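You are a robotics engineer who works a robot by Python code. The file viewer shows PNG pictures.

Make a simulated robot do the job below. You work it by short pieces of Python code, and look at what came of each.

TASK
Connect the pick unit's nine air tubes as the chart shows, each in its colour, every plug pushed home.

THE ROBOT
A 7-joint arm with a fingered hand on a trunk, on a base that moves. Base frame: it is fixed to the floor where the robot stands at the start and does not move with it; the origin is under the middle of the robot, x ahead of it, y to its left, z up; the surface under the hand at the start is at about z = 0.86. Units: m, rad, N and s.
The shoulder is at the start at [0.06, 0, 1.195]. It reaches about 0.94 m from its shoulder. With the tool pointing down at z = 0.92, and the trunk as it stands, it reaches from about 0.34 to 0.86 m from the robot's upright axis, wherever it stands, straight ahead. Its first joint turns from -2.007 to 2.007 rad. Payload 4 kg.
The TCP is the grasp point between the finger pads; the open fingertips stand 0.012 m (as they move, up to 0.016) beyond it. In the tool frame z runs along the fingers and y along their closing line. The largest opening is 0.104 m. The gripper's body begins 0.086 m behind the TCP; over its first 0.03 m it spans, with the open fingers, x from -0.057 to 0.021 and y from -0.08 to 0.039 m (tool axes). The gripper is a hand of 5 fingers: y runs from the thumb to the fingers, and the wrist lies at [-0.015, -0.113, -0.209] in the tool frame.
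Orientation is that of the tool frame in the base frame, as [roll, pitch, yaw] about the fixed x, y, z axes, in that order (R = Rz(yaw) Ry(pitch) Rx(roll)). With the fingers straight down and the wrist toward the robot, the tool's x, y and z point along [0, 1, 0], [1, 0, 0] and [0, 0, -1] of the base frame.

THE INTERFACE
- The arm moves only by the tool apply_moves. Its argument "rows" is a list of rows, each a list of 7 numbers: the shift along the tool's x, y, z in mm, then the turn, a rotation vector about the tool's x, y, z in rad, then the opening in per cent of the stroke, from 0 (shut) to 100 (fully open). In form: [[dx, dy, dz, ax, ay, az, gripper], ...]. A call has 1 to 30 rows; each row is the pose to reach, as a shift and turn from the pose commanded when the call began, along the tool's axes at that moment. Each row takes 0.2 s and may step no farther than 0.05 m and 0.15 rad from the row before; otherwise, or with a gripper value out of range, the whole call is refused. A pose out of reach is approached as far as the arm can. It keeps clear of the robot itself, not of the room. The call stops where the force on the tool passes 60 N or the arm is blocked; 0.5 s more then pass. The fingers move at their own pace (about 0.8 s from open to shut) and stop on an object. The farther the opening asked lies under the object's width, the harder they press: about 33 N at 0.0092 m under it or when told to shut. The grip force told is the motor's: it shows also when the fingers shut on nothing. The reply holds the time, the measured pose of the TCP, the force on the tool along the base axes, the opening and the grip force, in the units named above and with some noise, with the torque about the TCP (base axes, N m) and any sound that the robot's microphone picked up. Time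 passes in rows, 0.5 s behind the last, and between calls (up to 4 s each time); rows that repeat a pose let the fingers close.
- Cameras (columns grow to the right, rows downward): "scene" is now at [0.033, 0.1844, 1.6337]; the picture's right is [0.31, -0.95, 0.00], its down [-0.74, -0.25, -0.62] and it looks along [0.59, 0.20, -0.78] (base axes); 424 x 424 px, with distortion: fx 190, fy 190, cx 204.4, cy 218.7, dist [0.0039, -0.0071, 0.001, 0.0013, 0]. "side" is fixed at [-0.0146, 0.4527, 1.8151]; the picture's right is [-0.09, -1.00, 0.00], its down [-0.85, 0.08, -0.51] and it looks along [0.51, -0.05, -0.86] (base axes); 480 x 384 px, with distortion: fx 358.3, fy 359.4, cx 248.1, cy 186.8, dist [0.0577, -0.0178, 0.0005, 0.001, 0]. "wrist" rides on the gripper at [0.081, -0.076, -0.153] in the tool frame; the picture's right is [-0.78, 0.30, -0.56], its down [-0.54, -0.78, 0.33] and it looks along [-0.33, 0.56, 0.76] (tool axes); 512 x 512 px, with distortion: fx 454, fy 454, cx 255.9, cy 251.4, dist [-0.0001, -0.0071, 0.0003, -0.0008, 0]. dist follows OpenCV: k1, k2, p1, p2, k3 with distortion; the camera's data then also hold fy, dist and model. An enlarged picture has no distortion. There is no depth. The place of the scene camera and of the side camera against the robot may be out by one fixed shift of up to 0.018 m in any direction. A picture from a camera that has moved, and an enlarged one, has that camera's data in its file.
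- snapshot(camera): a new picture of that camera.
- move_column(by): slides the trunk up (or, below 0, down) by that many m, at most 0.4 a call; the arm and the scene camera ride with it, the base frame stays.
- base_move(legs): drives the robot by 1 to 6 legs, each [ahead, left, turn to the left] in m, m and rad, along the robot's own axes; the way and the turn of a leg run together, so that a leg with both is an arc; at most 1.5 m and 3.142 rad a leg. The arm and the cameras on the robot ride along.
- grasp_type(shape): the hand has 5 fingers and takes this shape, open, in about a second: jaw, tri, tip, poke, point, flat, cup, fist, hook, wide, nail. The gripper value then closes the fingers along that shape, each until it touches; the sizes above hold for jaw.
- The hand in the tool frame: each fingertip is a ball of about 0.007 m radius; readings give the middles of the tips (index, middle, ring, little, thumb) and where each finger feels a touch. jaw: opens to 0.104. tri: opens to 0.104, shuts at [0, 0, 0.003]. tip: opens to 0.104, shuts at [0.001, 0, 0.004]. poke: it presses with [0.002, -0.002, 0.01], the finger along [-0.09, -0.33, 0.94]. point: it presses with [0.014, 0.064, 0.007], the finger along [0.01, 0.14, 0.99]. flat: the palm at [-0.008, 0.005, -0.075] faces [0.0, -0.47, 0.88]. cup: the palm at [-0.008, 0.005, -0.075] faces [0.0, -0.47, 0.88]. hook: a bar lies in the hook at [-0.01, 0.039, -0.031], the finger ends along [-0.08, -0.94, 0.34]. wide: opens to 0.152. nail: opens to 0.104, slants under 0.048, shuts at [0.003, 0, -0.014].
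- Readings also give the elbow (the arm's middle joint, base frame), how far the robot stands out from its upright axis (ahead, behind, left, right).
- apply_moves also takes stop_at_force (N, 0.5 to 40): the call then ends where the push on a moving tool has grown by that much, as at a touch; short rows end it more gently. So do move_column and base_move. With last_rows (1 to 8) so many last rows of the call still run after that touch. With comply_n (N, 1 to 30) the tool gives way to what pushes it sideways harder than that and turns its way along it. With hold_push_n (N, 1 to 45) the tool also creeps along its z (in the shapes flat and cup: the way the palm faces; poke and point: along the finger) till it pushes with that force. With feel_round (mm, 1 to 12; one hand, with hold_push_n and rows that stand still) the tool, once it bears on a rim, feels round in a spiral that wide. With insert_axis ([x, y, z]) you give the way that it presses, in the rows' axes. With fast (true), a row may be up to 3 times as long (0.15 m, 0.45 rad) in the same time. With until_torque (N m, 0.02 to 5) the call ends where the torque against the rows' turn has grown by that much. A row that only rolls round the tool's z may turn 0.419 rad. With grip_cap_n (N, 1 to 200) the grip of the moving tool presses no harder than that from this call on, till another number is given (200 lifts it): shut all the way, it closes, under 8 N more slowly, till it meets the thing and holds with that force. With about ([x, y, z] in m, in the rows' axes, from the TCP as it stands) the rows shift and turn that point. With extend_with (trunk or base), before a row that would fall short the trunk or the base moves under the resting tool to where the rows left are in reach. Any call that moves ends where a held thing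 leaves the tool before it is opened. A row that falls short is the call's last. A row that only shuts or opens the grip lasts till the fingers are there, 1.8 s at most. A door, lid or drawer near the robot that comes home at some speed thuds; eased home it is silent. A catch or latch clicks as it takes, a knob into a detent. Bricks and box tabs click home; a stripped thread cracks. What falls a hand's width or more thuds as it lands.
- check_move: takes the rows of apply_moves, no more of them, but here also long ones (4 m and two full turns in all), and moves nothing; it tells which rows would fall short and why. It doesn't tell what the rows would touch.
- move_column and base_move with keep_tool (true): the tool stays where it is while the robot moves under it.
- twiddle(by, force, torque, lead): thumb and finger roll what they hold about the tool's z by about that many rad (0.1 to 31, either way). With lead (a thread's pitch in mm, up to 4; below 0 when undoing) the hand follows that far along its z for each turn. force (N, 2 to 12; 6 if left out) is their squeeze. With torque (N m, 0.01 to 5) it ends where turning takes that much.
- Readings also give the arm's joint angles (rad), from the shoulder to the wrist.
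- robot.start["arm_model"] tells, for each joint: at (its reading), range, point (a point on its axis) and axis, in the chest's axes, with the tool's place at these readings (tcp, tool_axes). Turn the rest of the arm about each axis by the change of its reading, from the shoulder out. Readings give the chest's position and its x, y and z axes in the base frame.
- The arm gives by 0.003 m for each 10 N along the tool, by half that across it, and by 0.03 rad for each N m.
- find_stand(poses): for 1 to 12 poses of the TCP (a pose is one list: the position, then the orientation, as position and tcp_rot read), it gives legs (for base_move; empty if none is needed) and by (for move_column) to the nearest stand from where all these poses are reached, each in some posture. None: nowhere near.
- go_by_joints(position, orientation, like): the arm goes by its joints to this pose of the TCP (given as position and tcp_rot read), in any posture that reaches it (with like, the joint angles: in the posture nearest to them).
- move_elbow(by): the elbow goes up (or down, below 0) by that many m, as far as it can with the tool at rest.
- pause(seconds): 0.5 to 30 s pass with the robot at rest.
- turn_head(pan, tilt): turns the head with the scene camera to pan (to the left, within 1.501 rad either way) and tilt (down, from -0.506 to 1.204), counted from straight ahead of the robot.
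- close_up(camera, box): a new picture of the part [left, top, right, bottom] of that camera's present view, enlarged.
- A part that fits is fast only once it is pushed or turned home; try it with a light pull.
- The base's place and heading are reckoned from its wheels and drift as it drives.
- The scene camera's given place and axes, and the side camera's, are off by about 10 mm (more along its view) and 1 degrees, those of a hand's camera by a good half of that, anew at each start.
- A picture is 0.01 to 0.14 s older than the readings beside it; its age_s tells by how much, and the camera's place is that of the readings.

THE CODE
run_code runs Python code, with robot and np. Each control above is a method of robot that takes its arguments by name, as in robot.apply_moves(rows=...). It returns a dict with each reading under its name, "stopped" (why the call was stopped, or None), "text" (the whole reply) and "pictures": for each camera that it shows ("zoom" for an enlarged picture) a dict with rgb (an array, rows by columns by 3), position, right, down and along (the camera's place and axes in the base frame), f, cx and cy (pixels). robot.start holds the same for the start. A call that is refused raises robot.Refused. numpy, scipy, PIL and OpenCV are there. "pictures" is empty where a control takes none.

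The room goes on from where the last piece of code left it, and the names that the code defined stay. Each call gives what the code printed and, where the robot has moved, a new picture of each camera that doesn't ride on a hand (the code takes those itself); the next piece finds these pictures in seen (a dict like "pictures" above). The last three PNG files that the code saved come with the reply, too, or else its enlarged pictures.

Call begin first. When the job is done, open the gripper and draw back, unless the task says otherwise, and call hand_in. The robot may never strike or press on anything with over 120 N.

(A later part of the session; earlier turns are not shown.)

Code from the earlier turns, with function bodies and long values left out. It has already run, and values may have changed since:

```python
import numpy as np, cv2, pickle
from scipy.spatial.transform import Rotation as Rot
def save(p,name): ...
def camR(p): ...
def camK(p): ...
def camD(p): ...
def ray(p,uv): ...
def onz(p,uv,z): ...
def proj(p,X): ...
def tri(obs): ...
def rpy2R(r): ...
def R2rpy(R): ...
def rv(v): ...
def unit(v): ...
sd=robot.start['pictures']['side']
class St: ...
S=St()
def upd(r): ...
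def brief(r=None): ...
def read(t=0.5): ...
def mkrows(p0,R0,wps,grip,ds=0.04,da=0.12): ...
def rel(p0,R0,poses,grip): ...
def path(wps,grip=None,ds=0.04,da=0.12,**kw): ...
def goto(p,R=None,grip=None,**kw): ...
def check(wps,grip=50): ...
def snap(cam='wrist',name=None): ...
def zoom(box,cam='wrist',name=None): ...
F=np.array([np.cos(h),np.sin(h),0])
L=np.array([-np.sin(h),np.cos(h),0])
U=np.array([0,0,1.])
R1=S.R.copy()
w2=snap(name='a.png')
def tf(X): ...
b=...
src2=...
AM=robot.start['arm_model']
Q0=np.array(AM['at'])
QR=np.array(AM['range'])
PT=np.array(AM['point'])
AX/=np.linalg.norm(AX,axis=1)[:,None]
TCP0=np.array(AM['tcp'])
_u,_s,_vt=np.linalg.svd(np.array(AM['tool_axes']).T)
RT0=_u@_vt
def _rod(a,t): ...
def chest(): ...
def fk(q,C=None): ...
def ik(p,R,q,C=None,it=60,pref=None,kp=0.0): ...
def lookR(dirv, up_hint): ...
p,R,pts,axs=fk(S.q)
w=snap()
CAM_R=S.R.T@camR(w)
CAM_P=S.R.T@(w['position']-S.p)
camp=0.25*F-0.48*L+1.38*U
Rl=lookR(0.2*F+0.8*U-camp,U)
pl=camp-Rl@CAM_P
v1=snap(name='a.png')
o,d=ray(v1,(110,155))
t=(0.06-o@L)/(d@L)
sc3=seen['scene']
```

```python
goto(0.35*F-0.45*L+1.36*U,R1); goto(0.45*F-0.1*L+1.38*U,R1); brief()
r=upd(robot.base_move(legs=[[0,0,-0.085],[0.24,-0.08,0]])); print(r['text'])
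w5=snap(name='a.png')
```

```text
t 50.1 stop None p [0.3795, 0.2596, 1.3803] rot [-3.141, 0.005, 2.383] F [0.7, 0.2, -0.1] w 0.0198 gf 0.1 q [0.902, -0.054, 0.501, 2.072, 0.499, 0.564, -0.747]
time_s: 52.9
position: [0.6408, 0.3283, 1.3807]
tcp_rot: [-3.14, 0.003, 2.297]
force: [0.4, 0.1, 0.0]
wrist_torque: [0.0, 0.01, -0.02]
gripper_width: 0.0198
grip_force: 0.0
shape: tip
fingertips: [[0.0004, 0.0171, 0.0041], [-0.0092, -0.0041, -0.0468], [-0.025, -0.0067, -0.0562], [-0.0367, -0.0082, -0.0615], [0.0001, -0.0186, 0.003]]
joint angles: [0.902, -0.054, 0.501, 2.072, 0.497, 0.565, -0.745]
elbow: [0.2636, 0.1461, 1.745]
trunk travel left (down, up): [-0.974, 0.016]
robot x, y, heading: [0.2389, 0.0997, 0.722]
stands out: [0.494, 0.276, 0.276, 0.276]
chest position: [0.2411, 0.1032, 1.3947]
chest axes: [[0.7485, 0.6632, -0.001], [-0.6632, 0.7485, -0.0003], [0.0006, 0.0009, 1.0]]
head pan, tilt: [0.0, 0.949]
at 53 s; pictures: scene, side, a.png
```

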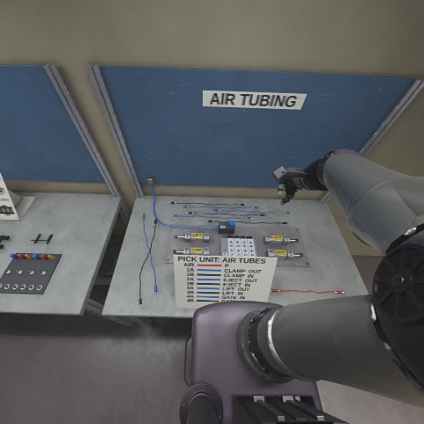

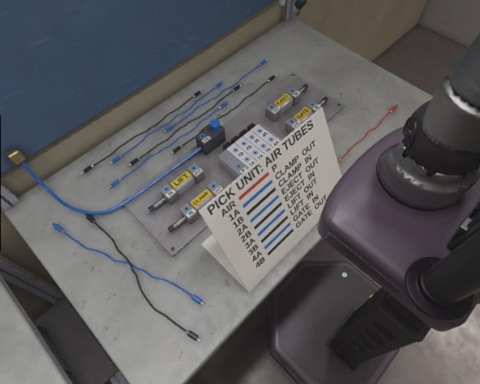

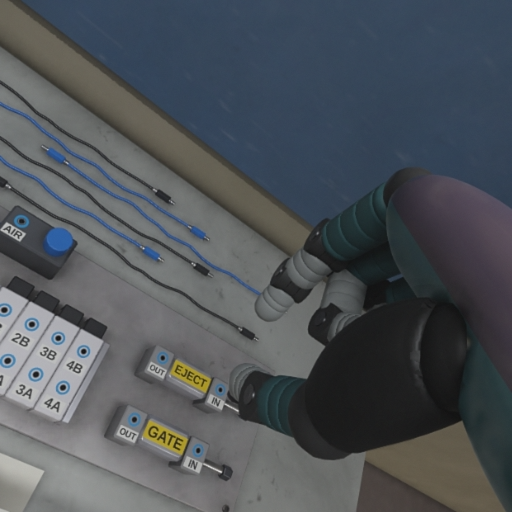

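```python
h=0.722; F=np.array([np.cos(h),np.sin(h),0]); L=np.array([-np.sin(h),np.cos(h),0])
def W(f,l,z): return f*F+l*L+z*U
def tf(X): X=np.array(X); return np.array([X@F,X@L,X@U]).T
print('robot',tf(S.r['chest position']))
for n,o in pts.items() if isinstance(pts,dict) else []: print(n,tf(tri(o)[0]))
for X in [(0.3307,0.5456,1.1183),(0.5887,0.2219,1.1379),(0.6373,0.4586,0.9147),(0.6727,0.3434,0.9093)]: print(tf(X))
views=[]
def view(camp,target,roll=0.0,name=None,move=True):
    # roll: turn of picture-up about the vertical, 0 = natural (tool y ahead)
    a=unit(target-camp)
    uph=rv(U*roll)@(0.82*F+0.57*L)
    Rl=lookR(a,uph); pl=camp-Rl@CAM_P
    q,e=ik(pl,Rl,S.q)
    if not move: print(tf(pl),q,e); return
    goto(pl,Rl); read()
    w=snap(name=name); w['tp']=S.p.copy(); w['tR']=S.R.copy(); w['q']=S.q.copy()
    return w
for c,t,ro in [((0.72,-0.1,1.42),(0.74,-0.15,0.9),0),((0.65,0.12,1.40),(0.74,-0.05,0.9),0),((0.75,-0.35,1.40),(0.74,-0.25,0.9),0.6),((0.85,-0.1,1.38),(0.74,-0.1,0.9),-0.8),((0.8,-0.1,1.38),(0.7,-0.1,0.9),1.2)]:
    view(W(*c),W(*t),ro,move=False)
```

```text
robot [ 0.2491 -0.0819  1.3947]
[0.6088 0.1909 1.1183]
[ 0.5885 -0.2225  1.1379]
[ 0.7814 -0.077   0.9147]
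[ 0.7318 -0.1869  0.9093]
[ 0.6978 -0.1371  1.2363] [ 0.7265  0.5838  0.5509  1.7916 -0.0544  0.8498 -0.2197] 5.290764945903858e-06
[0.6516 0.0422 1.2281] [ 0.3277  0.4349  0.7386  2.0651 -0.5751  0.6377  0.7624] 1.97364429765344e-06
[ 0.7328 -0.3455  1.2121] [ 0.7693  1.096   0.3252  0.9369  0.0116  1.5718 -1.1598] 1.1657641785863123e-05
[ 0.7752 -0.0923  1.207 ] [ 0.5103  0.7342  0.4242  1.6189 -0.0692  0.8421  0.6922] 2.277290566497706e-06
[ 0.7693 -0.1344  1.197 ] [ 0.3553  1.1148  0.5347  1.0562 -0.3216  1.5922 -1.0633] 1.2474460289072362e-06
at 53 s; pictures: none, as the robot has not moved
```

```python
for c,t,ro in [((0.72,-0.1,1.42),(0.74,-0.15,0.9),0),((0.68,0.12,1.42),(0.74,-0.05,0.9),0),((0.85,-0.1,1.40),(0.74,-0.1,0.9),-0.8),((0.78,-0.3,1.40),(0.74,-0.3,0.9),-0.4),((0.75,-0.35,1.41),(0.74,-0.25,0.9),0.6),((0.8,-0.1,1.41),(0.7,-0.1,0.9),1.2)]:
    views.append(view(W(*c),W(*t),ro)); brief()
def tile(ims,cols,name,sc=1):
    ims=[i['rgb'] if isinstance(i,dict) else i for i in ims]
    H=max(i.shape[0] for i in ims);Wd=max(i.shape[1] for i in ims);rows=(len(ims)+cols-1)//cols
    o=np.zeros((H*rows,Wd*cols,3),np.uint8)
    for k,i in enumerate(ims): o[k//cols*H:k//cols*H+i.shape[0],k%cols*Wd:k%cols*Wd+i.shape[1]]=i
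    if sc!=1: o=cv2.resize(o,None,fx=sc,fy=sc,interpolation=cv2.INTER_AREA)
    save(o,name)
tile(views,3,'a.png')
```

```text
t 55.2 stop None p [0.6146, 0.3575, 1.2349] rot [-2.552, -0.251, 2.303] F [-0.1, -0.4, 0.8] w 0.0198 gf 0.0 q [0.651, 0.557, 0.436, 1.794, 0.04, 0.848, -0.3]
t 57.3 stop None p [0.4754, 0.472, 1.247] rot [-2.623, -0.023, 2.303] F [0.1, -0.3, -0.7] w 0.0198 gf 0.1 q [0.035, 0.375, 0.351, 1.96, -0.215, 0.707, 0.433]
t 60.1 stop None p [0.6428, 0.4459, 1.2282] rot [-2.355, -0.185, 1.458] F [-0.3, 0.0, -0.3] w 0.0198 gf 0.1 q [0.38, 0.661, 0.241, 1.609, 0.108, 0.888, 0.567]
t 63.1 stop None p [0.7502, 0.2612, 1.2157] rot [-2.427, -0.31, 1.866] F [0.6, 0.6, 0.4] w 0.0198 gf 0.0 q [0.824, 0.834, 0.307, 1.368, 0.075, 1.086, -0.22]
t 65.9 stop None p [0.7798, 0.2198, 1.2225] rot [-2.622, -0.508, 2.939] F [-0.2, -1.2, -0.7] w 0.0198 gf 0.0 q [0.857, 1.1, 0.504, 0.942, -0.131, 1.588, -1.098]
t 68.7 stop None p [0.6677, 0.4092, 1.224] rot [-2.424, -0.52, -2.825] F [0.0, 0.0, 0.4] w 0.0198 gf 0.0 q [0.367, 1.063, 0.557, 1.058, -0.321, 1.632, -1.058]
at 69 s; pictures: scene, side, a.png
```

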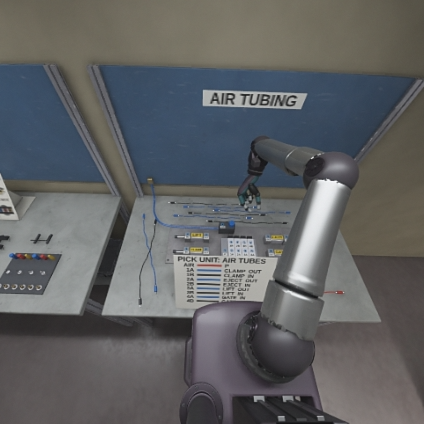

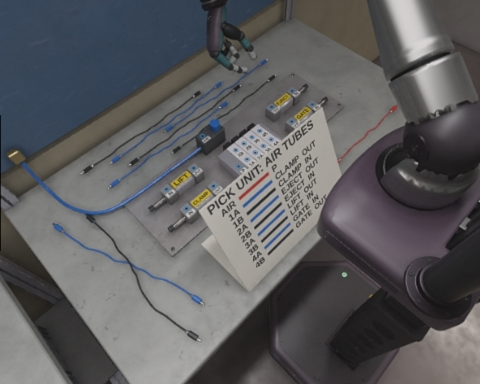

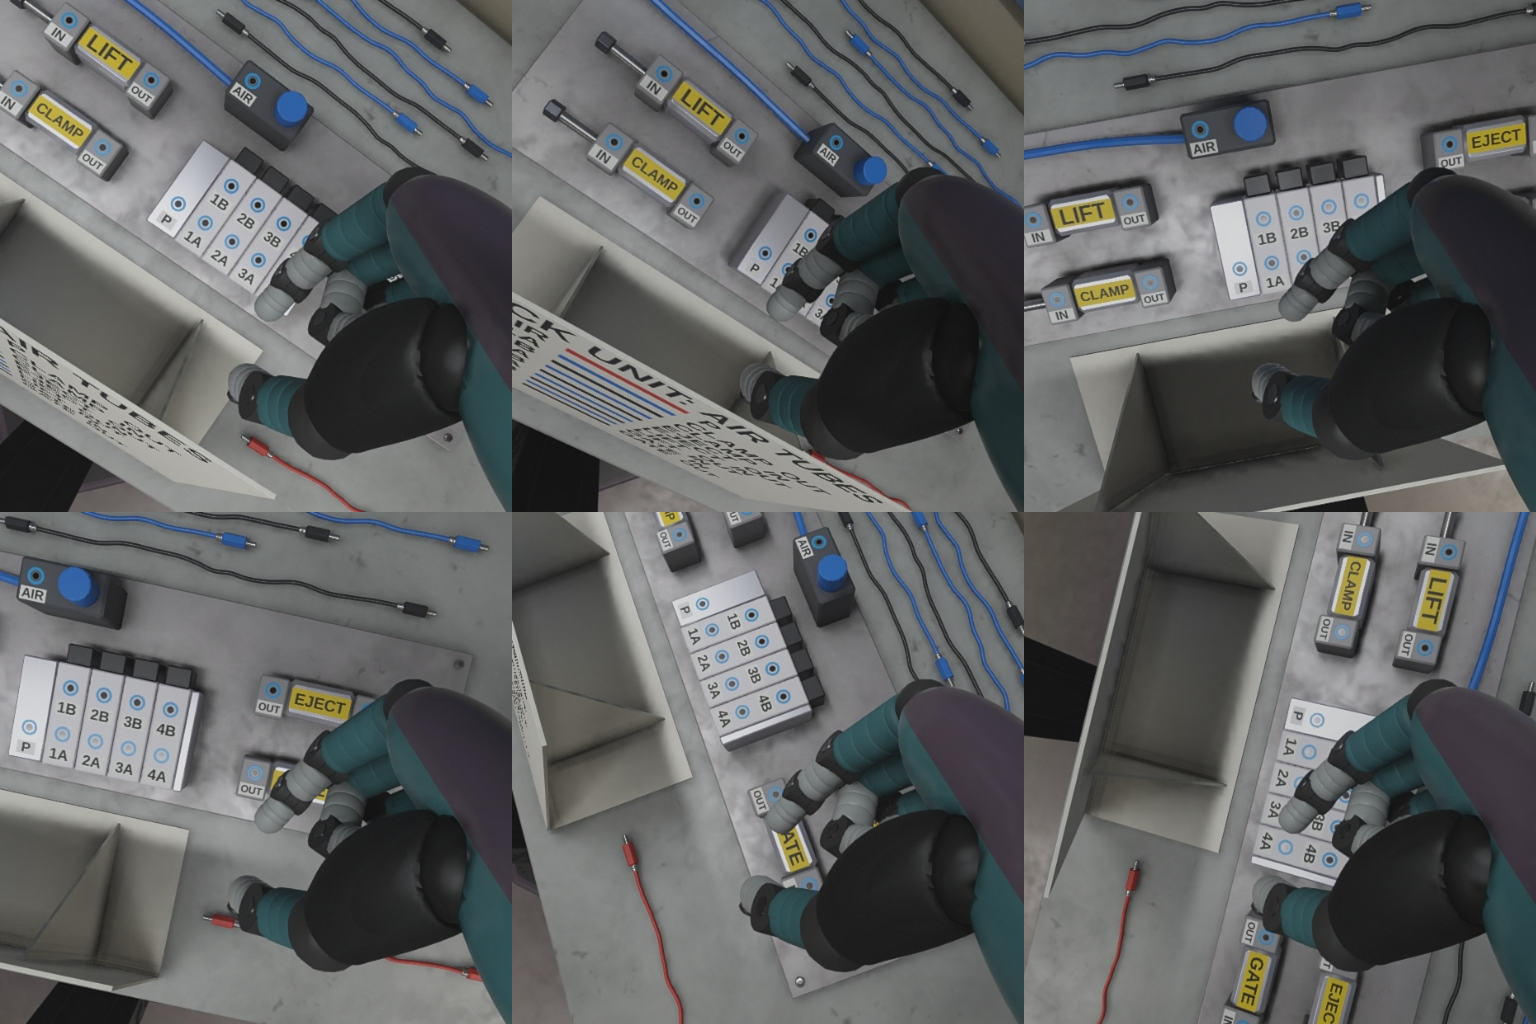

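```python
src3=r'''
from scipy.optimize import least_squares
def ring(p,uv,rad,search=None):
    # blue ring of outer radius ~rad px near uv
    im=p['rgb'].astype(np.float32); search=search or 2.0*rad
    hw=int(search+rad*1.5+2); u0,v0=int(round(uv[0]))-hw,int(round(uv[1]))-hw
    H,Wd=im.shape[:2]
    if not(rad<uv[0]<Wd-rad and rad<uv[1]<H-rad): return None
    pad=cv2.copyMakeBorder(im,hw,hw,hw,hw,cv2.BORDER_CONSTANT)
    c=pad[v0+hw:v0+3*hw+1,u0+hw:u0+3*hw+1]
    k=max(1,int(30/rad)); c=cv2.resize(c,None,fx=k,fy=k,interpolation=cv2.INTER_CUBIC)
    b=cv2.GaussianBlur(0.5*(c[...,2]+c[...,1])-c[...,0],(0,0),max(0.5*k,rad*k/25))
    best=None
    for th in (22,30,16):
        m=(b>th).astype(np.uint8)
        cs,_=cv2.findContours(m,cv2.RETR_EXTERNAL,cv2.CHAIN_APPROX_NONE)
        for cc in cs:
            if len(cc)<20: continue
            (x,y),(a1,a2),an=cv2.fitEllipse(cc); A=cv2.contourArea(cc)
            rr=max(a1,a2)/2/k
            if not(0.7*rad<rr<1.4*rad) or min(a1,a2)<0.45*max(a1,a2): continue
            if abs(A/(np.pi*a1*a2/4)-1)>0.04 or A/cv2.contourArea(cv2.convexHull(cc))<0.95: continue
            if b[int(y),int(x)]>0.8*b[m>0].mean(): continue
            c2=np.array([(x+0.5)/k-0.5+u0,(y+0.5)/k-0.5+v0]); d=np.linalg.norm(c2-uv)
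            if d<search and (best is None or d<best[0]): best=(d,c2,rr)
        if best: return best[1],best[2]
    return None
'''
open('lib3.py','w').write(src3); exec(src3)
V=views+[w5]
w5['tR']=camR(w5)@CAM_R.T; w5['tp']=w5['position']-w5['tR']@CAM_P
clicks={0:{'LIFT_IN':(69,20),'LIFT_OUT':(151,80),'CLAMP_IN':(19,87),'CLAMP_OUT':(104,146),'AIR':(252,80),'P':(178,203),'1A':(205,222),'2A':(232,242),'3A':(258,260),'1B':(231,186),'2B':(257,205),'3B':(284,224)},
1:{'LIFT_IN':(152,73),'LIFT_OUT':(230,136),'CLAMP_IN':(102,142),'CLAMP_OUT':(184,201),'AIR':(324,142),'P':(253,253),'1B':(299,235)},
2:{'LIFT_IN':(9,220),'LIFT_OUT':(106,202),'CLAMP_IN':(33,300),'CLAMP_OUT':(127,282),'AIR':(176,129),'P':(216,268),'1A':(248,263),'1B':(240,218),'2B':(272,213),'3B':(305,207),'4B':(338,201),'EJECT_OUT':(425,143)},
3:{'AIR':(35,63),'P':(29,215),'1A':(62,222),'2A':(95,229),'3A':(128,236),'4A':(161,243),'1B':(71,176),'2B':(104,183),'3B':(137,190),'4B':(170,197),'EJECT_OUT':(273,178),'GATE_OUT':(255,261)},
4:{'AIR':(307,30),'P':(190,92),'1A':(200,118),'2A':(210,145),'3A':(220,172),'4A':(230,200),'1B':(239,103),'2B':(250,129),'3B':(260,157),'4B':(271,185),'GATE_OUT':(263,283),'CLAMP_OUT':(167,23)},
5:{'CLAMP_IN':(341,28),'LIFT_IN':(425,39),'CLAMP_OUT':(317,120),'LIFT_OUT':(401,136),'P':(293,208),'1A':(285,239),'4A':(262,335),'4B':(306,348),'GATE_OUT':(242,425)},
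6:{'AIR':(21,220),'2B':(32,324),'3B':(58,338),'4B':(83,352),'3A':(36,374),'4A':(62,388),'EJECT_OUT':(162,357),'EJECT_IN':(220,389),'GATE_OUT':(135,419),'GATE_IN':(198,451)}}
OBS=[]
for i,cl in clicks.items():
    for n,uv in cl.items():
        rr=ring(V[i],np.array(uv,float),7.5,5)
        if rr is None: print('miss',i,n); continue
        OBS.append((i,n,rr[0]))
names=['AIR','P','1A','2A','3A','4A','1B','2B','3B','4B','LIFT_IN','LIFT_OUT','CLAMP_IN','CLAMP_OUT','EJECT_IN','EJECT_OUT','GATE_IN','GATE_OUT']
SK={}
for n in names:
    o=[(V[i],uv) for i,m,uv in OBS if m==n]
    if len(o)>1: X,e=tri(o)
    else: X,e=onz(o[0][0],o[0][1],0.90),[]
    SK[n]=X; print(n,tf(X),np.round(e,1))
```

```text
miss 4 GATE_OUT
AIR [ 0.8856 -0.0388  0.9338] [0.4 0.3 1.2 0.6 0.8 1.1]
P [ 0.7329 -0.0465  0.914 ] [0.2 0.9 1.  0.4 0.3 0.7]
1A [ 0.7323 -0.0826  0.9135] [0.2 1.1 0.4 0.2 0.6]
2A [ 0.7318 -0.1185  0.9129] [0.1 0.2 0.1]
3A [ 0.732  -0.1549  0.914 ] [0.5 0.2 0.6 1.2]
4A [ 0.7317 -0.1908  0.914 ] [0.3 0.7 1.  1.4]
1B [ 0.7828 -0.083   0.9132] [0.4 0.8 0.9 0.5 0.5]
2B [ 0.7825 -0.1193  0.9138] [0.6 0.9 0.3 0.6 1. ]
3B [ 0.7822 -0.1553  0.9136] [0.7 0.8 0.4 0.7 1.2]
4B [ 0.7818 -0.1913  0.9138] [0.8 0.3 0.8 1.2 1.3]
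LIFT_IN [0.8281 0.1569 0.9144] [1.2 0.5 0.9 1.6]
LIFT_OUT [0.8272 0.0527 0.9132] [0.7 0.6 0.8 1.3]
CLAMP_IN [0.738  0.1576 0.9145] [1.3 0.5 1.  1.1]
CLAMP_OUT [0.7368 0.0534 0.914 ] [0.6 0.7 1.1 0.5 0.8]
EJECT_IN [ 0.8299 -0.4019  0.9   ] []
EJECT_OUT [ 0.8244 -0.293   0.915 ] [0.4 1.3 1.2]
GATE_IN [ 0.7381 -0.4018  0.9   ] []
GATE_OUT [ 0.7342 -0.2919  0.9152] [1.2 1.3 1.2]
at 69 s; pictures: none, as the robot has not moved
```

```python
for n,o in {'topR':[(0,(275,497)),(5,(22,385)),(3,(112,477))],'footBR':[(0,(262,350)),(3,(188,319)),(4,(180,265)),(5,(195,341))],'footBL':[(1,(27,197)),(2,(47,358)),(5,(275,12))],'frontR':[(4,(38,318)),(3,(160,463))],
 'knob':[(0,(291,105)),(2,(225,123)),(3,(74,70)),(4,(320,58))],'redL':[(0,(257,449)),(3,(222,408)),(4,(119,345)),(5,(108,368))],'redLtip':[(0,(242,436)),(3,(204,404)),(4,(114,323)),(5,(112,348))],
 'plateFR':[(4,(283,484))],'solen1':[(0,(248,158)),(2,(232,185)),(3,(82,141))],'airblk BR':[(2,(244,100)),(4,(333,75))]}.items():
    if len(o)>1:
        X,e=tri([(V[i],uv) for i,uv in o]); print(n,tf(X),np.round(e,1))
    else: print(n,tf(onz(V[o[0][0]],o[0][1],0.868)))
sc4=seen['scene']
for a in [(85,311),(381,321),(136,196),(330,201),(174,255),(274,258),(175,308),(166,262),(311,266),(297,225),(150,180)]: print(a,tf(onz(sc4,a,0.86)),tf(onz(sc4,a,1.125)))
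```

```text
topR [ 0.6015 -0.2322  1.1209] [1.2 2.4 2. ]
footBR [ 0.6426 -0.2291  0.8587] [0.6 0.8 0.4 0.9]
footBL [0.647  0.191  0.8609] [0.2 1.2 1.3]
frontR [ 0.4516 -0.2278  0.8554] [1.7 1.7]
knob [ 0.8814 -0.0886  0.9532] [0.7 0.9 2.4 2.1]
redL [ 0.5388 -0.2938  0.8585] [1.6 3.  1.6 1.2]
redLtip [ 0.5409 -0.2681  0.8606] [0.1 1.3 1.1 2.2]
plateFR [ 0.6732 -0.5067  0.868 ]
solen1 [ 0.8208 -0.0822  0.9   ] [1.6 1.7 1.2]
airblk BR [ 0.8946 -0.1097  0.9403] [6.2 5.3]
(85, 311) [0.4435 0.627  0.86  ] [0.3992 0.4747 1.125 ]
(381, 321) [ 0.406  -0.7253  0.86  ] [ 0.372  -0.5067  1.125 ]
(136, 196) [1.1599 0.5412 0.86  ] [0.9191 0.4124 1.125 ]
(330, 201) [ 1.1186 -0.7644  0.86  ] [ 0.8892 -0.5351  1.125 ]
(174, 255) [0.7252 0.2398 0.86  ] [0.6037 0.1937 1.125 ]
(274, 258) [ 0.7095 -0.3054  0.86  ] [ 0.5923 -0.202   1.125 ]
(175, 308) [0.4578 0.2096 0.86  ] [0.4096 0.1718 1.125 ]
(166, 262) [0.6845 0.2789 0.86  ] [0.5741 0.2221 1.125 ]
(311, 266) [ 0.665  -0.4914  0.86  ] [ 0.56  -0.337  1.125]
(297, 225) [ 0.9253 -0.4905  0.86  ] [ 0.7488 -0.3363  1.125 ]
(150, 180) [1.317  0.4721 0.86  ] [1.0332 0.3623 1.125 ]
at 69 s; pictures: none, as the robot has not moved
```

```python
sdp=np.array(sd['position']); sR=camR(sd)
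pc=sdp+0.5*unit(sR@[0.0,-0.15,1]); print(tf(pc))
al=unit(pc-sdp)
def Rfrom(y=None,z=None,x=None):
    if x is None: y=unit(y); z=unit(z-y*(y@z)); x=np.cross(y,z)
    else: x=unit(x); z=unit(z-x*(x@z)); y=np.cross(z,x)
    return np.array([x,y,z]).T
cands={'y_to_cam':Rfrom(y=-al,z=L+0.5*F),'x_to_cam':Rfrom(x=-al,z=L+0.3*F),'x_away':Rfrom(x=al,z=L+0.8*F)}
for n,R in cands.items():
    p=pc+R@[0,0.02,0.06]
    q,e=ik(p,R,S.q); print(n,tf(p),q,e, tf(fk(q)[2][5]))
```

```text
[0.5068 0.1191 1.4288]
y_to_cam [0.5313 0.1771 1.434 ] [ 1.1208  1.9719  1.6692  2.6529  0.4008 -0.1251 -2.8298] 0.0013680563851034147 [ 0.4762 -0.0507  1.3913]
x_to_cam [0.5493 0.1658 1.425 ] [ 1.7073 -0.0703  2.5656  2.6529  2.8623  1.6006 -2.336 ] 0.245193211846851 [0.4172 0.0444 1.4236]
x_away [0.5346 0.1734 1.4122] [ 1.347   0.9389  2.1649  2.5755 -0.4666  0.199  -2.4327] 2.3259425831969836e-05 [ 0.4575 -0.0302  1.5095]
at 69 s; pictures: none, as the robot has not moved
```

```python
pc=W(0.72,0.2,1.28); al=unit(pc-sdp); print(tf(al))
cands={'y_to_cam':Rfrom(y=-al,z=L+0.7*F),'x_to_cam':Rfrom(x=-al,z=L+0.3*F),'x_away':Rfrom(x=al,z=L+0.5*F)}
for n,R in cands.items():
    p=pc+R@[0,0.02,0.06]
    q,e=ik(p,R,S.q,it=150); print(n,tf(p),q,e, tf(fk(q)[2][5]),tf(fk(q)[2][3]))
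```

```text
[ 0.6136 -0.2123 -0.7605]
y_to_cam [0.736  0.2565 1.3035] [ 0.6367  2.4191  1.7479  1.6766 -0.1547  0.7459 -2.8597] 9.385424966192096e-06 [0.7165 0.0436 1.1979] [ 0.4961 -0.2197  1.1298]
x_to_cam [0.7528 0.2528 1.2917] [ 0.7001  2.7053  1.7613  1.9637 -0.685  -0.0998 -1.1457] 0.027050372272023532 [0.6261 0.0665 1.2225] [ 0.4229 -0.1776  1.0752]
x_away [0.7302 0.2618 1.2709] [ 0.6385  1.9219  1.6932  1.8361 -1.1236  0.7516 -3.002 ] 9.618494182808904e-05 [0.7154 0.0347 1.3422] [ 0.5742 -0.2778  1.2718]
at 69 s; pictures: none, as the robot has not moved
```

```python
pc=W(0.68,0.12,1.33); al=unit(pc-sdp)
cands={'y_away':Rfrom(y=al,z=-U),'x_to_cam':Rfrom(x=-al,z=-U),'x_away':Rfrom(x=al,z=-U)}
for n,R in cands.items():
    p=pc+R@[0,0.02,0.06]
    q,e=ik(p,R,S.q,it=150); print(n,tf(p),q,e, tf(fk(q)[2][5]),tf(fk(q)[2][3]))
def gridview(R,p,plane,cam='side'):
    ref=sd if cam=='side' else snap('scene')
    uv=proj(ref,p+R@[0.01,-0.02,-0.07])[0]; hw=75 if cam=='side' else 45
    z=zoom([uv[0]-hw,uv[1]-hw*0.8,uv[0]+hw,uv[1]+hw*0.8],cam)
    return z
HV={}
for n in ['y_away','x_to_cam']:
    R=cands[n]; p=pc+R@[0,0.02,0.06]
    goto(p,R,grip=15); read(); brief()
    z=gridview(S.R,S.p,None); z['tp']=S.p.copy(); z['tR']=S.R.copy(); z['tips']=np.array(S.r['fingertips']); HV[n]=z
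tile([cv2.resize(z['rgb'],None,fx=1.5,fy=1.5,interpolation=cv2.INTER_CUBIC) for z in HV.values()],2,'a.png')
```

```text
y_away [0.654  0.1352 1.2744] [-0.1359  0.4696  0.325   1.7529 -0.0047  1.0385  0.9704] 1.288617819625072e-05 [0.7114 0.0843 1.5002] [ 0.4671 -0.0611  1.7045]
x_to_cam [0.6523 0.1594 1.289 ] [ 0.5736  0.8627  0.9796  1.8144  0.4248  0.8321 -0.8425] 1.6759180678669508e-06 [ 0.7357 -0.0208  1.421 ] [ 0.5339 -0.2265  1.6198]
x_away [0.6321 0.1249 1.289 ] [-0.5069  0.8307 -0.123   1.3042  0.1973  2.002   2.1765] 6.271536286153023e-06 [0.8124 0.1508 1.4429] [0.5358 0.0432 1.6284]
t 73.4 stop None p [0.3987, 0.5322, 1.2806] rot [-2.32, -0.001, 1.764] F [0.7, -0.8, -0.3] w 0.0146 gf 0.1 q [-0.133, 0.454, 0.321, 1.752, 0.007, 1.054, 0.958]
t 77.3 stop None p [0.3852, 0.551, 1.2878] rot [-3.138, -0.82, -2.958] F [0.8, -0.1, 0.0] w 0.0146 gf 0.1 q [0.595, 0.888, 1.005, 1.812, 0.382, 0.824, -0.813]
at 77 s; pictures: scene, side, a.png
```

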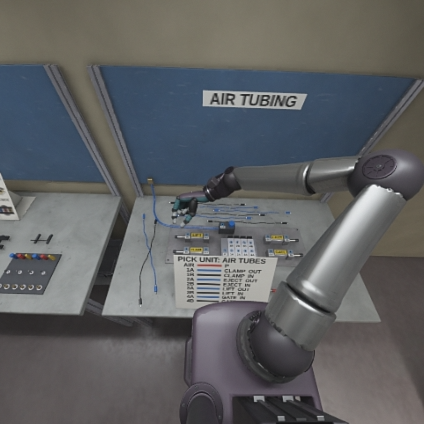

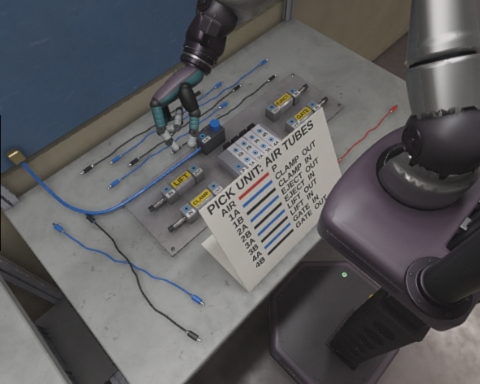

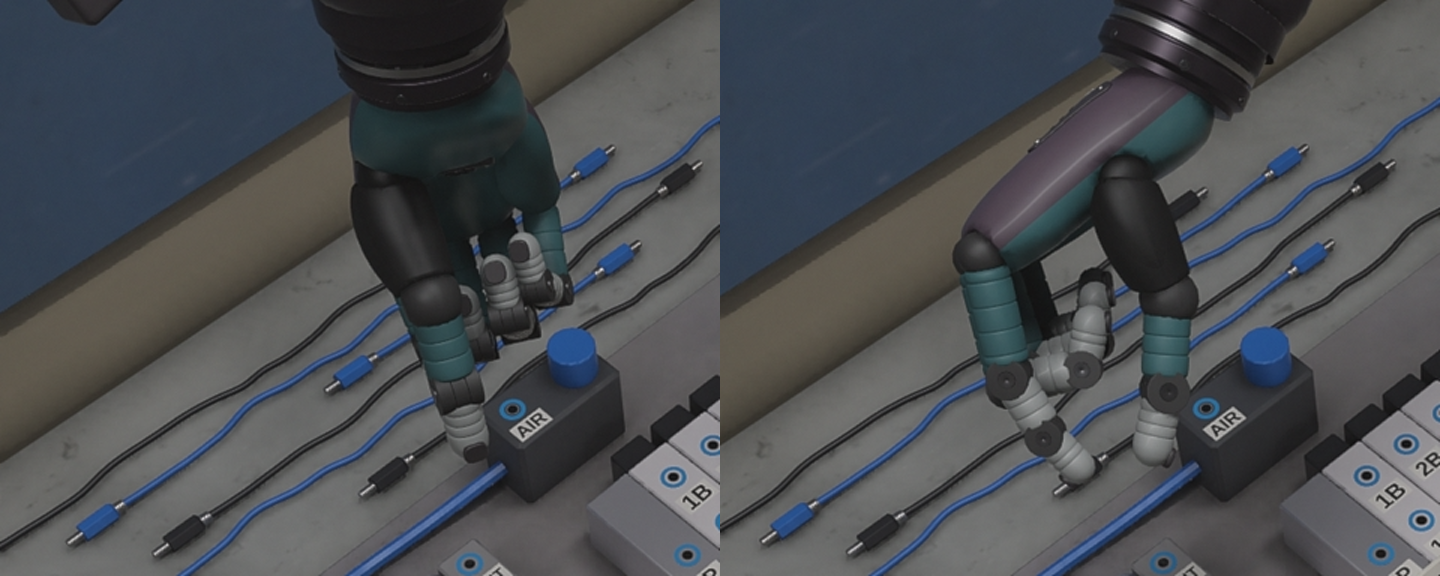

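```python
def onplane(z,uv,axis,val):
    o,d=ray(z,np.array(uv)/1.5); o=z['tR'].T@(o-z['tp']); d=z['tR'].T@d
    return o+d*(val-o[axis])/d[axis]
z=HV['y_away']; print(z['tips'])
off=onplane(z,(470,443),1,-0.0155)-z['tips'][4]; print('off',off)
for n,uv,y in [('mid knuckle edge',(497,358),0.02),('ring edge',(540,336),0.015),('little edge',(572,302),0.015),('little tip',(523,247),-0.008),('ring tip',(497,268),-0.007),('palm edge',(560,190),0.02),('thumb left',(352,215),-0.04),('flangeL',(337,70),-0.06),('flangeR',(508,45),-0.06),('cam low',(100,25),-0.08)]:
    print(n,onplane(z,uv,1,y)-off)
z=HV['x_to_cam']; print(z['tips'])
off=onplane(z,(1152-720,447),0,0)-z['tips'][4]; print('off',off)
for n,uv,x in [('idx tip',(1077,466),0),('idx DIP',(1047,436),0.003),('idx PIP',(1011,383),0.006),('idx MCP',(975,250),0.012),('th IP',(1166,392),0.003),('th MCP',(1170,298),0.005),('th base',(1125,180),0.01),('mid DIP',(1083,370),-0.005),('mid PIP',(1040,375),-0.01),('mid tip',(1095,320),-0.009),('flange a',(1100,50),-0.015),('flange b',(1243,117),-0.015)]:
    print(n,onplane(z,(uv[0]-720,uv[1]),0,x)-off)
```

```text
[[ 0.0001  0.014   0.0039]
 [-0.0092 -0.0041 -0.0468]
 [-0.025  -0.0067 -0.0562]
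 [-0.0367 -0.0082 -0.0615]
 [ 0.0002 -0.0154  0.0026]]
off [-0.0159 -0.0001 -0.0087]
mid knuckle edge [-0.0188  0.0201 -0.0248]
ring edge [-0.0369  0.0151 -0.0297]
little edge [-0.0521  0.0151 -0.0398]
little tip [-0.0363 -0.0079 -0.0635]
ring tip [-0.0252 -0.0069 -0.058 ]
palm edge [-0.0576  0.0201 -0.0824]
thumb left [ 0.022  -0.0399 -0.0852]
flangeL [ 0.0151 -0.0599 -0.1305]
flangeR [-0.0425 -0.0599 -0.128 ]
cam low [ 0.0831 -0.0799 -0.154 ]
[[ 0.0001  0.014   0.0039]
 [-0.0092 -0.0041 -0.0468]
 [-0.025  -0.0067 -0.0562]
 [-0.0367 -0.0082 -0.0615]
 [ 0.0002 -0.0154  0.0026]]
off [-0.0002 -0.0167 -0.0098]
idx tip [0.0002 0.0134 0.0035]
idx DIP [ 0.0032  0.0213 -0.01  ]
idx PIP [ 0.0062  0.0291 -0.0317]
idx MCP [ 0.0122  0.0293 -0.08  ]
th IP [ 0.0032 -0.0252 -0.0165]
th MCP [ 0.0052 -0.0346 -0.0497]
th base [ 0.0102 -0.0283 -0.0936]
mid DIP [-0.0048  0.0028 -0.0305]
mid PIP [-0.0098  0.0188 -0.0319]
mid tip [-0.0088 -0.006  -0.0475]
flange a [-0.0148 -0.0311 -0.1421]
flange b [-0.0148 -0.0776 -0.1092]
at 77 s; pictures: none, as the robot has not moved
```

```python
src4=r'''
TM=np.array([F,L,U])   # base->table
def hand_spheres(half=0.018):
    g=half
    ch=lambda a,b,ra,rb,n:[(np.array(a)+(np.array(b)-np.array(a))*t,ra+(rb-ra)*t) for t in np.linspace(0,1,n)]
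    o=[];nm=[]
    def add(name,l): o.extend(l); nm.extend([name]*len(l))
    add('tip',[(np.array([0,g,0.004]),0.007),(np.array([0,-g,0.003]),0.007)])
    add('idx',ch((0.003,g+0.007,-0.010),(0.006,g*0.7+0.02,-0.032),0.008,0.009,3)+ch((0.008,g*0.5+0.022,-0.045),(0.012,0.029,-0.08),0.009,0.011,4))
    add('thumb',ch((0.003,-g-0.010,-0.016),(0.005,-g*0.6-0.026,-0.05),0.009,0.011,4)+ch((0.006,-0.034,-0.065),(0.008,-0.028,-0.094),0.014,0.014,3))
    for x,z in ((-0.010,-0.032),(-0.028,-0.037),(-0.043,-0.046)):
        add('knuckle',[(np.array([x,0.002,z]),0.0095),(np.array([x,0.02,z]),0.0095),(np.array([x,0.024,z-0.02]),0.009),(np.array([x+0.002,-0.006,z-0.017]),0.007)])
    for x in (-0.045,-0.025,-0.005):
        add('palm',[(np.array([x,0.022,-0.084]),0.013),(np.array([x,0.0,-0.098]),0.014),(np.array([x*0.7-0.003,-0.025,-0.112]),0.016)])
    add('flange',[(np.array([-0.015,-0.058,-0.13]),0.033),(np.array([-0.015,-0.082,-0.165]),0.04),(np.array([-0.015,-0.113,-0.209]),0.052)])
    add('cam',[(np.array([0.086,-0.084,-0.164]),0.027)]+ch((0.06,-0.09,-0.175),(0.03,-0.09,-0.175),0.016,0.016,2))
    return np.array([a for a,b in o]),np.array([b for a,b in o]),nm
def sd_box(P,lo,hi):
    lo=np.array(lo);hi=np.array(hi);q=np.abs(P-(lo+hi)/2)-(hi-lo)/2
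    return np.linalg.norm(np.maximum(q,0),axis=1)+np.minimum(q.max(1),0)
def sd_cap(P,a,b,r):
    a=np.array(a);b=np.array(b);t=np.clip((P-a)@(b-a)/((b-a)@(b-a)),0,1)
    return np.linalg.norm(P-a-t[:,None]*(b-a),axis=1)-r
def sd_chart(P):
    V=np.array([(0.448,0.86),(0.648,0.86),(0.606,1.124),(0.598,1.124)]);Q=P[:,[0,2]]
    d=np.full(len(P),9.);ins=np.ones(len(P),bool)
    for i in range(4):
        a,b=V[i],V[(i+1)%4];t=np.clip((Q-a)@(b-a)/((b-a)@(b-a)),0,1)
        d=np.minimum(d,np.linalg.norm(Q-a-t[:,None]*(b-a),axis=1)); ins&=((b-a)[0]*(Q-a)[:,1]-(b-a)[1]*(Q-a)[:,0])>0
    d=np.where(ins,-d,d);e=np.abs(P[:,1]+0.02)-0.213
    return np.hypot(np.maximum(d,0),np.maximum(e,0))+np.minimum(np.maximum(d,e),0)
BOXES={'table':((0.42,-0.76,0.7),(1.2,0.63,0.86)),'wall':((1.145,-2,0.7),(1.4,2,2.0)),'plate':((0.672,-0.51,0.85),(0.93,0.275,0.868)),
'manif':((0.70,-0.217,0.85),(0.81,-0.027,0.914)),'solen':((0.80,-0.205,0.85),(0.836,-0.068,0.905)),'airblk':((0.858,-0.113,0.85),(0.905,-0.02,0.934)),'knob':((0.865,-0.105,0.9),(0.898,-0.072,0.954)),
'LIFT':((0.80,0.035,0.85),(0.842,0.175,0.914)),'CLAMP':((0.71,0.035,0.85),(0.752,0.175,0.914)),'EJECT':((0.797,-0.415,0.85),(0.839,-0.275,0.914)),'GATE':((0.707,-0.415,0.85),(0.749,-0.275,0.914)),
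'rodL':((0.81,0.17,0.85),(0.832,0.245,0.902)),'rodC':((0.72,0.17,0.85),(0.742,0.245,0.902)),'rodE':((0.807,-0.485,0.85),(0.829,-0.41,0.902)),'rodG':((0.717,-0.485,0.85),(0.739,-0.41,0.902))}
CAPS={}
DONE={}
def sdf_all(P,skip=()):
    out={'chart':sd_chart(P)}
    for n,(lo,hi) in BOXES.items():
        if n not in skip: out[n]=sd_box(P,lo,hi)
    for n,l in CAPS.items():
        if n not in skip: out[n]=np.min([sd_cap(P,*c) for c in l],axis=0)
    for n in DONE:
        if n in skip: continue
        s=tf(SK[n]); out['plug'+n]=np.minimum(sd_cap(P,s,s+[0,0,0.026],0.009),sd_cap(P,s,s+[0,0,0.05],0.004))
    return out
def clear(p,R,q=None,half=0.018,skip=(),notip=False,C=None):
    Hc,Hr,nm=hand_spheres(half) if half not in _HS else _HS[half]
    _HS[half]=(Hc,Hr,nm)
    P=p+Hc@R.T;r=Hr;nm=list(nm)
    if notip: P=P[2:];r=r[2:];nm=nm[2:]
    if q is not None:
        _,_,pts,_=fk(q,C)
        A=[pts[5]+(pts[3]-pts[5])*t for t in np.linspace(0.12,1,8)]+[pts[3]+(pts[1]-pts[3])*t for t in np.linspace(0,0.8,6)]
        P=np.vstack([P,A]);r=np.r_[r,[0.05]*8,[0.062]*6];nm+=['forearm']*8+['upper']*6
    res=[]
    for n,d in sdf_all(P@TM.T,skip).items():
        d=d-r;i=d.argmin();res.append((round(float(d[i]),4),n,nm[i]))
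    return sorted(res)
_HS={}
def sim(wps,q=None,p=None,R=None,half=0.018,skip=(),notip=False,verbose=True):
    q=S.q.copy() if q is None else q; p=S.p if p is None else p; R=S.R if R is None else R
    worst={};emax=0;mm=9
    for pi,Ri in mkrows(p,R,wps,0,0.02,0.08):
        q,e=ik(pi,Ri,q);emax=max(emax,e);mm=min(mm,np.min(np.minimum(q-QR[:,0],QR[:,1]-q)))
        for d,n,m in clear(pi,Ri,q,half,skip,notip)[:4]:
            if d<worst.get(n,(9,))[0]: worst[n]=(d,n,m)
    w=sorted(worst.values())[:4]
    if verbose: print('sim err %.4f margin %.2f'%(emax,mm),'q',np.round(q,2),w)
    return w,emax,q
def Rlean(D,al):
    # option B at a socket: hand leans along horizontal D by al (little finger side low); al<0 => use -D
    D=unit(D); z=-D*np.sin(al)-U*np.cos(al); x=-D*np.cos(al)+U*np.sin(al)
    return np.array([x,np.cross(z,x),z]).T
def Rpick(t,th):
    # option B at a lying plug whose tip points along t; hand leans back over the tube by th (camera side low)
    return Rlean(t,-th)
def hd(deg): a=np.radians(deg); return np.cos(a)*F+np.sin(a)*L
'''
open('lib4.py','w').write(src4); exec(src4)
for n,o in {'hose1':[(0,(226,78)),(1,(292,137)),(2,(160,139))]}.items():
    X,e=tri([(V[i],uv) for i,uv in o]); print(n,tf(X),np.round(e,1))
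print(tf(tri([(w2,(146,55)),(sc4,(150,180)),(sd,(16,157))])[0]), tf(tri([(w2,(50,62)),(sc4,(136,196))])[0]))
for uv in [(136,72),(110,115),(80,155),(72,195),(85,240),(125,277),(180,317),(243,368)]: print(tf(onz(w2,uv,0.87)),tf(onz(w2,uv,0.91)))
print('red R',tf(onz(sc4,(338,292),0.867)),tf(onz(sd,(393,108),0.867)))
print(clear(S.p,S.R,S.q)[:3])
```

```text
hose1 [ 0.8813 -0.0127  0.897 ] [3.9 1.  3.8]
[1.0275 0.3686 1.1226] [1.0616 0.4927 0.9623]
[1.245  0.4252 0.87  ] [1.2053 0.4175 0.91  ]
[1.1263 0.4042 0.87  ] [1.094  0.3977 0.91  ]
[1.0241 0.3935 0.87  ] [0.998  0.3877 0.91  ]
[0.9578 0.3618 0.87  ] [0.9357 0.3579 0.91  ]
[0.9098 0.3054 0.87  ] [0.8906 0.3049 0.91  ]
[0.8986 0.2255 0.87  ] [0.8801 0.23   0.91  ]
[0.8974 0.1183 0.87  ] [0.879  0.1292 0.91  ]
[ 0.8884 -0.0205  0.87  ] [ 0.8705 -0.001   0.91  ]
red R [ 0.5309 -0.5759  0.867 ] [ 0.5315 -0.6438  0.867 ]
[(0.1588, 'chart', 'tip'), (0.3571, 'wall', 'flange'), (0.3642, 'CLAMP', 'knuckle')]
at 77 s; pictures: none, as the robot has not moved
```

```python
src5=r'''
def viewpose(target,dist,roll=0.0,px=(190,190),lean=(0,0)):
    # camera looks nearly straight down; target appears near pixel px
    a=unit(-U+lean[0]*F+lean[1]*L)
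    Rl=lookR(a,rv(U*roll)@(0.82*F+0.57*L)); Rc=Rl@CAM_R
    d=Rc@unit([(px[0]-256)/454,(px[1]-251)/454,1])
    return target-d*dist-Rl@CAM_P,Rl
def safe(wps,grip=None,mind=0.012,skip=(),notip=False,**kw):
    w,e,q=sim(wps,skip=skip,notip=notip,verbose=False)
    if e>0.003 or w[0][0]<mind: raise RuntimeError('unsafe: err %.4f %s q %s'%(e,w,q))
    r=path(wps,grip,**kw)
    err=np.linalg.norm(S.p-wps[-1][0])
    if err>0.006 and not kw.get('stop_at_force'): print('WARN pos err',round(err,4))
    return r
def wshot(name=None):
    w=snap(name=name); tag(w); return w
def tag(w):
    w['tR']=S.R.copy(); w['tp']=S.p.copy(); w['q']=S.q.copy(); return w
def wzoom(X,hw,w=None,name=None):
    w=w or snap(); uv=proj(w,X)[0]; uv=np.clip(uv,hw,511-hw)
    return tag(zoom([uv[0]-hw,uv[1]-hw,uv[0]+hw,uv[1]+hw],'wrist',name))
'''
open('lib5.py','w').write(src5); exec(src5)
CAPS['hose']=[((0.882,-0.02,0.897),(0.89,0.23,0.885),0.01),((0.89,0.23,0.885),(0.91,0.31,0.872),0.01),((0.91,0.31,0.872),(0.96,0.365,0.87),0.01),((0.96,0.365,0.87),(1.03,0.39,0.88),0.01),((1.03,0.39,0.88),(1.15,0.41,0.95),0.015)]
tg=W(0.53,-0.58,0.867)
p,R=viewpose(tg,0.32)
wps=[(W(0.72,-0.3,1.3),R),(p+0.15*U,R),(p,R)]
sim(wps); safe(wps); read(); brief()
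a=wshot(); b=wzoom(tg,70,a); tile([a,b],2,'a.png')
```

```text
sim err 0.2914 margin 0.00 q [ 1.18  2.06  0.32  0.03 -0.19  2.01 -1.35] [(0.1155, 'table', 'tip'), (0.1603, 'chart', 'tip'), (0.2209, 'plate', 'forearm'), (0.2344, 'rodG', 'forearm')]
Traceback (most recent call last):
  File "code22", line 29, in <module>
    sim(wps); safe(wps); read(); brief()
              ~~~~^^^^^
RuntimeError: unsafe: err 0.2914 [(0.1155, 'table', 'tip'), (0.1603, 'chart', 'tip'), (0.2209, 'plate', 'forearm'), (0.2344, 'rodG', 'forearm')] q [ 1.1823  2.0597  0.3185  0.0349 -0.1917  2.0071 -1.3511]
at 77 s; pictures: none, as the robot has not moved
```

```python
print(tg,tf(p),R2rpy(R),tf(S.p),R2rpy(S.R))
for pp,RR in wps:
    q,e=ik(pp,RR,S.q,it=200); print(tf(pp),q,e,tf(fk(q)[2][5]))
print(F,L,U)
```

```text
[ 0.7811 -0.085   0.867 ] [ 0.4921 -0.661   0.9955] [-2.5105 -0.343   2.297 ] [0.6532 0.1589 1.2878] [-3.138 -0.82  -2.958]
[ 0.72 -0.3   1.3 ] [ 0.9378  0.7544  0.534   1.3023 -0.0513  1.3177 -0.4845] 2.307404748077526e-06 [ 0.7523 -0.3933  1.5171]
[ 0.4921 -0.661   1.1455] [ 1.2342  1.69    0.3583  0.0349 -0.2429  1.9354 -1.2725] 0.09257407500347453 [ 0.5431 -0.7335  1.2988]
[ 0.4921 -0.661   0.9955] [ 1.1908  2.0615  0.2847  0.0349 -0.1575  2.0071 -1.3377] 0.2911823734945478 [ 0.5397 -0.6471  1.0533]
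[0.7505 0.6609 0.    ] [-0.6609  0.7505  0.    ] [0. 0. 1.]
at 77 s; pictures: none, as the robot has not moved
```

```python
safe([(W(0.72,-0.1,1.36),Rlean(-L,0))]); brief()
r=upd(robot.base_move(legs=[[0.12,0,0]],stop_at_force=10)); print(r['text'])
print(tf(r['chest position']))
```

```text
t 80.1 stop None p [0.6081, 0.4035, 1.3595] rot [3.138, -0.003, 2.3] F [0.1, 0.6, 0.1] w 0.0146 gf 0.0 q [0.997, 0.0, 0.88, 2.096, 0.194, 0.407, -0.271]
time_s: 83.1
position: [0.6975, 0.4802, 1.3599]
tcp_rot: [3.138, -0.001, 2.298]
force: [-0.5, 0.5, -0.7]
wrist_torque: [0.03, 0.0, -0.01]
gripper_width: 0.0146
grip_force: 0.0
shape: tip
fingertips: [[0.0001, 0.014, 0.0039], [-0.0092, -0.0041, -0.0468], [-0.025, -0.0067, -0.0562], [-0.0367, -0.0082, -0.0615], [0.0002, -0.0154, 0.0026]]
joint angles: [0.997, -0.002, 0.88, 2.096, 0.192, 0.407, -0.271]
elbow: [0.3734, 0.2202, 1.7478]
trunk travel left (down, up): [-0.974, 0.016]
robot x, y, heading: [0.3295, 0.1803, 0.722]
stands out: [0.518, 0.276, 0.276, 0.276]
chest position: [0.3286, 0.1825, 1.3936]
chest axes: [[0.7502, 0.6612, -0.001], [-0.6612, 0.7502, -0.0006], [0.0004, 0.0011, 1.0]]
head pan, tilt: [0.0, 0.949]
[ 0.3672 -0.0802  1.3936]
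at 83 s; pictures: scene, side
```

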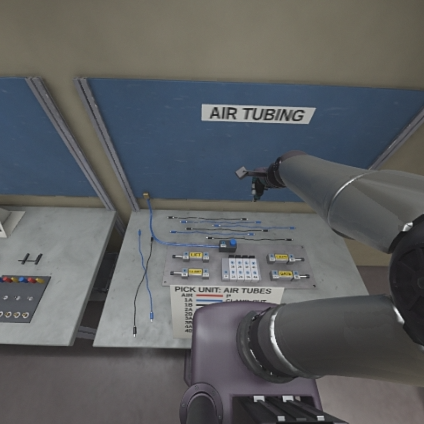

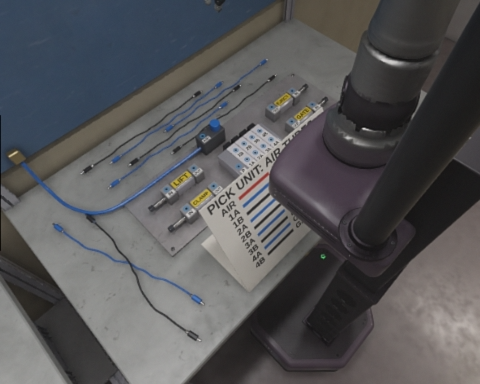

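```python
src6=r'''
def upd(r):
    if 'position' in r:
        S.r=r; S.p=G.R@np.array(r['position'],float)+G.t; S.R=G.R@rpy2R(r['tcp_rot']); S.q=np.array(r['joint angles']); S.w=r['gripper_width']
        S.f=G.R@np.array(r.get('mean force',r['force']),float); S.tq=G.R@np.array(r['wrist_torque'],float); S.tips=np.array(r['fingertips'])
        ex=[l for l in r['text'].split('\n') if not l.startswith(KNOWN)]
        if ex: print('>>',' | '.join(ex))
    return r
KNOWN=('time_s','position','tcp_rot','force','mean force','wrist_torque','gripper_width','grip_force','shape','fingertips:','joint angles','elbow','trunk travel','robot x','stands out','chest','head pan','touch')
def brief(r=None):
    r=S.r
    print('t',r['time_s'],'p',S.p,'F',np.round(S.f,1),'w',r['gripper_width'],'gf',r['grip_force'],'q',np.round(S.q,2),{k:v for k,v in r.items() if 'touch' in k})
def chest():
    u,s,vt=np.linalg.svd(np.array(S.r['chest axes']).T); return G.R@np.array(S.r['chest position'],float)+G.t,G.R@u@vt
def setcam(p,pos,R):
    p['position']=pos;p['right'],p['down'],p['along']=R.T
    return p
def conv(p,cam):
    p=dict(p); pos=np.array(p['position'],float); R=camR(p)
    if cam=='side':
        R=TM0@R; pos=TM0@pos
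        return setcam(p,pos+G.sdt,G.sdR@R)
    R=G.R@R; pos=G.R@pos+G.t
    if cam=='wrist':
        p['tR']=R@CAM_R0.T; p['tp']=pos-p['tR']@CAM_P0; p['q']=S.q.copy()
        return recam(p)
    return setcam(p,pos+G.sct,G.scR@R)
def recam(p): return setcam(p,p['tp']+p['tR']@CAM_P,p['tR']@CAM_R)
def snap(cam='wrist',name=None):
    p=conv(robot.snapshot(camera=cam)['pictures'][cam],cam)
    if name: save(p,name)
    return p
def zoom(box,cam='wrist',name=None):
    p=conv(robot.close_up(camera=cam,box=[float(b) for b in box])['pictures']['zoom'],cam)
    if name: save(p,name)
    return p
def czoom(X,hw,cam='wrist',w=None,name=None):
    w=w or snap(cam); H,Wd=w['rgb'].shape[:2]; uv=proj(w,X)[0]; hh=hw*H/Wd
    u=np.clip(uv[0],hw,Wd-1-hw); v=np.clip(uv[1],hh,H-1-hh)
    return zoom([u-hw,v-hh,u+hw,v+hh],cam,name)
def tf(X): return np.array(X,float)
def W(*a): return np.array(a,float)
def byjoints(p,R,like=None):
    kw={} if like is None else {'like':[float(x) for x in like]}
    return upd(robot.go_by_joints(position=[float(x) for x in G.R.T@(p-G.t)],orientation=[float(x) for x in R2rpy(G.R.T@R)],**kw))
'''
TM0=TM.copy(); G=St(); G.R=TM0.copy(); G.t=np.zeros(3); G.sdt=np.zeros(3); G.sdR=np.eye(3); G.sct=np.zeros(3); G.scR=np.eye(3)
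SK={n:TM0@X for n,X in SK.items()}
SK['EJECT_IN']=W0=np.array([0.8235,-0.397,0.914]); SK['GATE_IN']=np.array([0.7335,-0.396,0.914])
open('lib6.py','w').write(src6); exec(src6)
F=W(1,0,0);L=W(0,1,0);TM=np.eye(3)
CAM_R0=CAM_R.copy();CAM_P0=CAM_P.copy()
read(); 
ws=[robot.snapshot(camera='wrist')['pictures']['wrist'] for i in range(1)]
print(S.p,S.R.T@(G.R@ws[0]['position']-S.p), robot.close_up(camera='wrist',box=[100,100,200,200])['pictures']['zoom']['along'],ws[0]['along'])
BOXES['carriage']=((0.15,-0.22,1.17),(0.525,0.07,1.27))
plan=[(W(0.76,-0.12,0.914),0.33,0,(0,0)),(W(0.78,0.1,0.914),0.33,0.5,(0,0)),(W(0.78,0.0,0.914),0.33,1.4,(0,0)),(W(0.78,-0.12,0.914),0.33,2.2,(0,0)),(W(0.78,-0.33,0.914),0.33,0.8,(0,0)),(W(0.78,-0.34,0.914),0.33,-0.4,(0,0)),(W(0.78,-0.15,0.914),0.33,-1.0,(0,0))]
q=S.q;pp=S.p;RR=S.R
for tg,d,ro,ln in plan:
    p,R=viewpose(tg,d,ro,lean=ln); print(p); w,e,q=sim([(p,R)],q,pp,RR); pp,RR=p,R
```

```text
[ 0.8403 -0.1005  1.36  ] [ 0.083  -0.075  -0.1511] [ 0.639   0.1231 -0.7593] [ 0.639   0.1231 -0.7593]
[ 0.7218 -0.2029  1.0523]
sim err 0.0000 margin 0.36 q [ 0.95  1.    0.44  1.88 -0.19  0.52 -0.49] [(0.0813, 'chart', 'tip'), (0.0993, 'carriage', 'upper'), (0.1183, 'manif', 'tip'), (0.14, 'GATE', 'tip')]
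[0.7863 0.009  1.0523]
sim err 0.0000 margin 0.76 q [ 0.34  1.07  0.5   1.74 -0.25  0.58 -0.32] [(0.0867, 'chart', 'tip'), (0.0955, 'carriage', 'upper'), (0.1038, 'knob', 'knuckle'), (0.1183, 'manif', 'tip')]
[ 0.8552 -0.0517  1.0523]
sim err 0.0000 margin 0.94 q [ 0.28  1.22  0.59  1.36 -0.54  1.07 -0.99] [(0.0853, 'knob', 'tip'), (0.0856, 'carriage', 'upper'), (0.0984, 'airblk', 'tip'), (0.1199, 'LIFT', 'tip')]
[ 0.8695 -0.1021  1.0523]
sim err 0.0000 margin 0.89 q [ 0.28  1.19  0.6   1.47 -0.84  1.1  -1.55] [(0.0785, 'knob', 'tip'), (0.0855, 'carriage', 'upper'), (0.0983, 'airblk', 'tip'), (0.1255, 'manif', 'tip')]
[ 0.8129 -0.4151  1.0523]
sim err 0.0000 margin 0.74 q [ 0.88  1.34  0.45  0.97 -0.42  1.26 -1.28] [(0.0781, 'carriage', 'upper'), (0.079, 'knob', 'tip'), (0.0983, 'airblk', 'tip'), (0.1183, 'EJECT', 'tip')]
[ 0.7126 -0.4015  1.0523]
sim err 0.0000 margin 0.73 q [ 1.23  1.12  0.36  1.47 -0.06  0.78 -0.59] [(0.0788, 'carriage', 'upper'), (0.1183, 'EJECT', 'tip'), (0.1183, 'GATE', 'tip'), (0.1305, 'rodE', 'tip')]
[ 0.6896 -0.1627  1.0523]
sim err 0.0000 margin 0.35 q [ 1.13  0.96  0.46  2.3   0.28 -0.13 -0.15] [(0.0368, 'chart', 'knuckle'), (0.0538, 'carriage', 'flange'), (0.1183, 'GATE', 'tip'), (0.1183, 'manif', 'tip')]
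at 84 s; pictures: scene, side, 102_zoom.png
```

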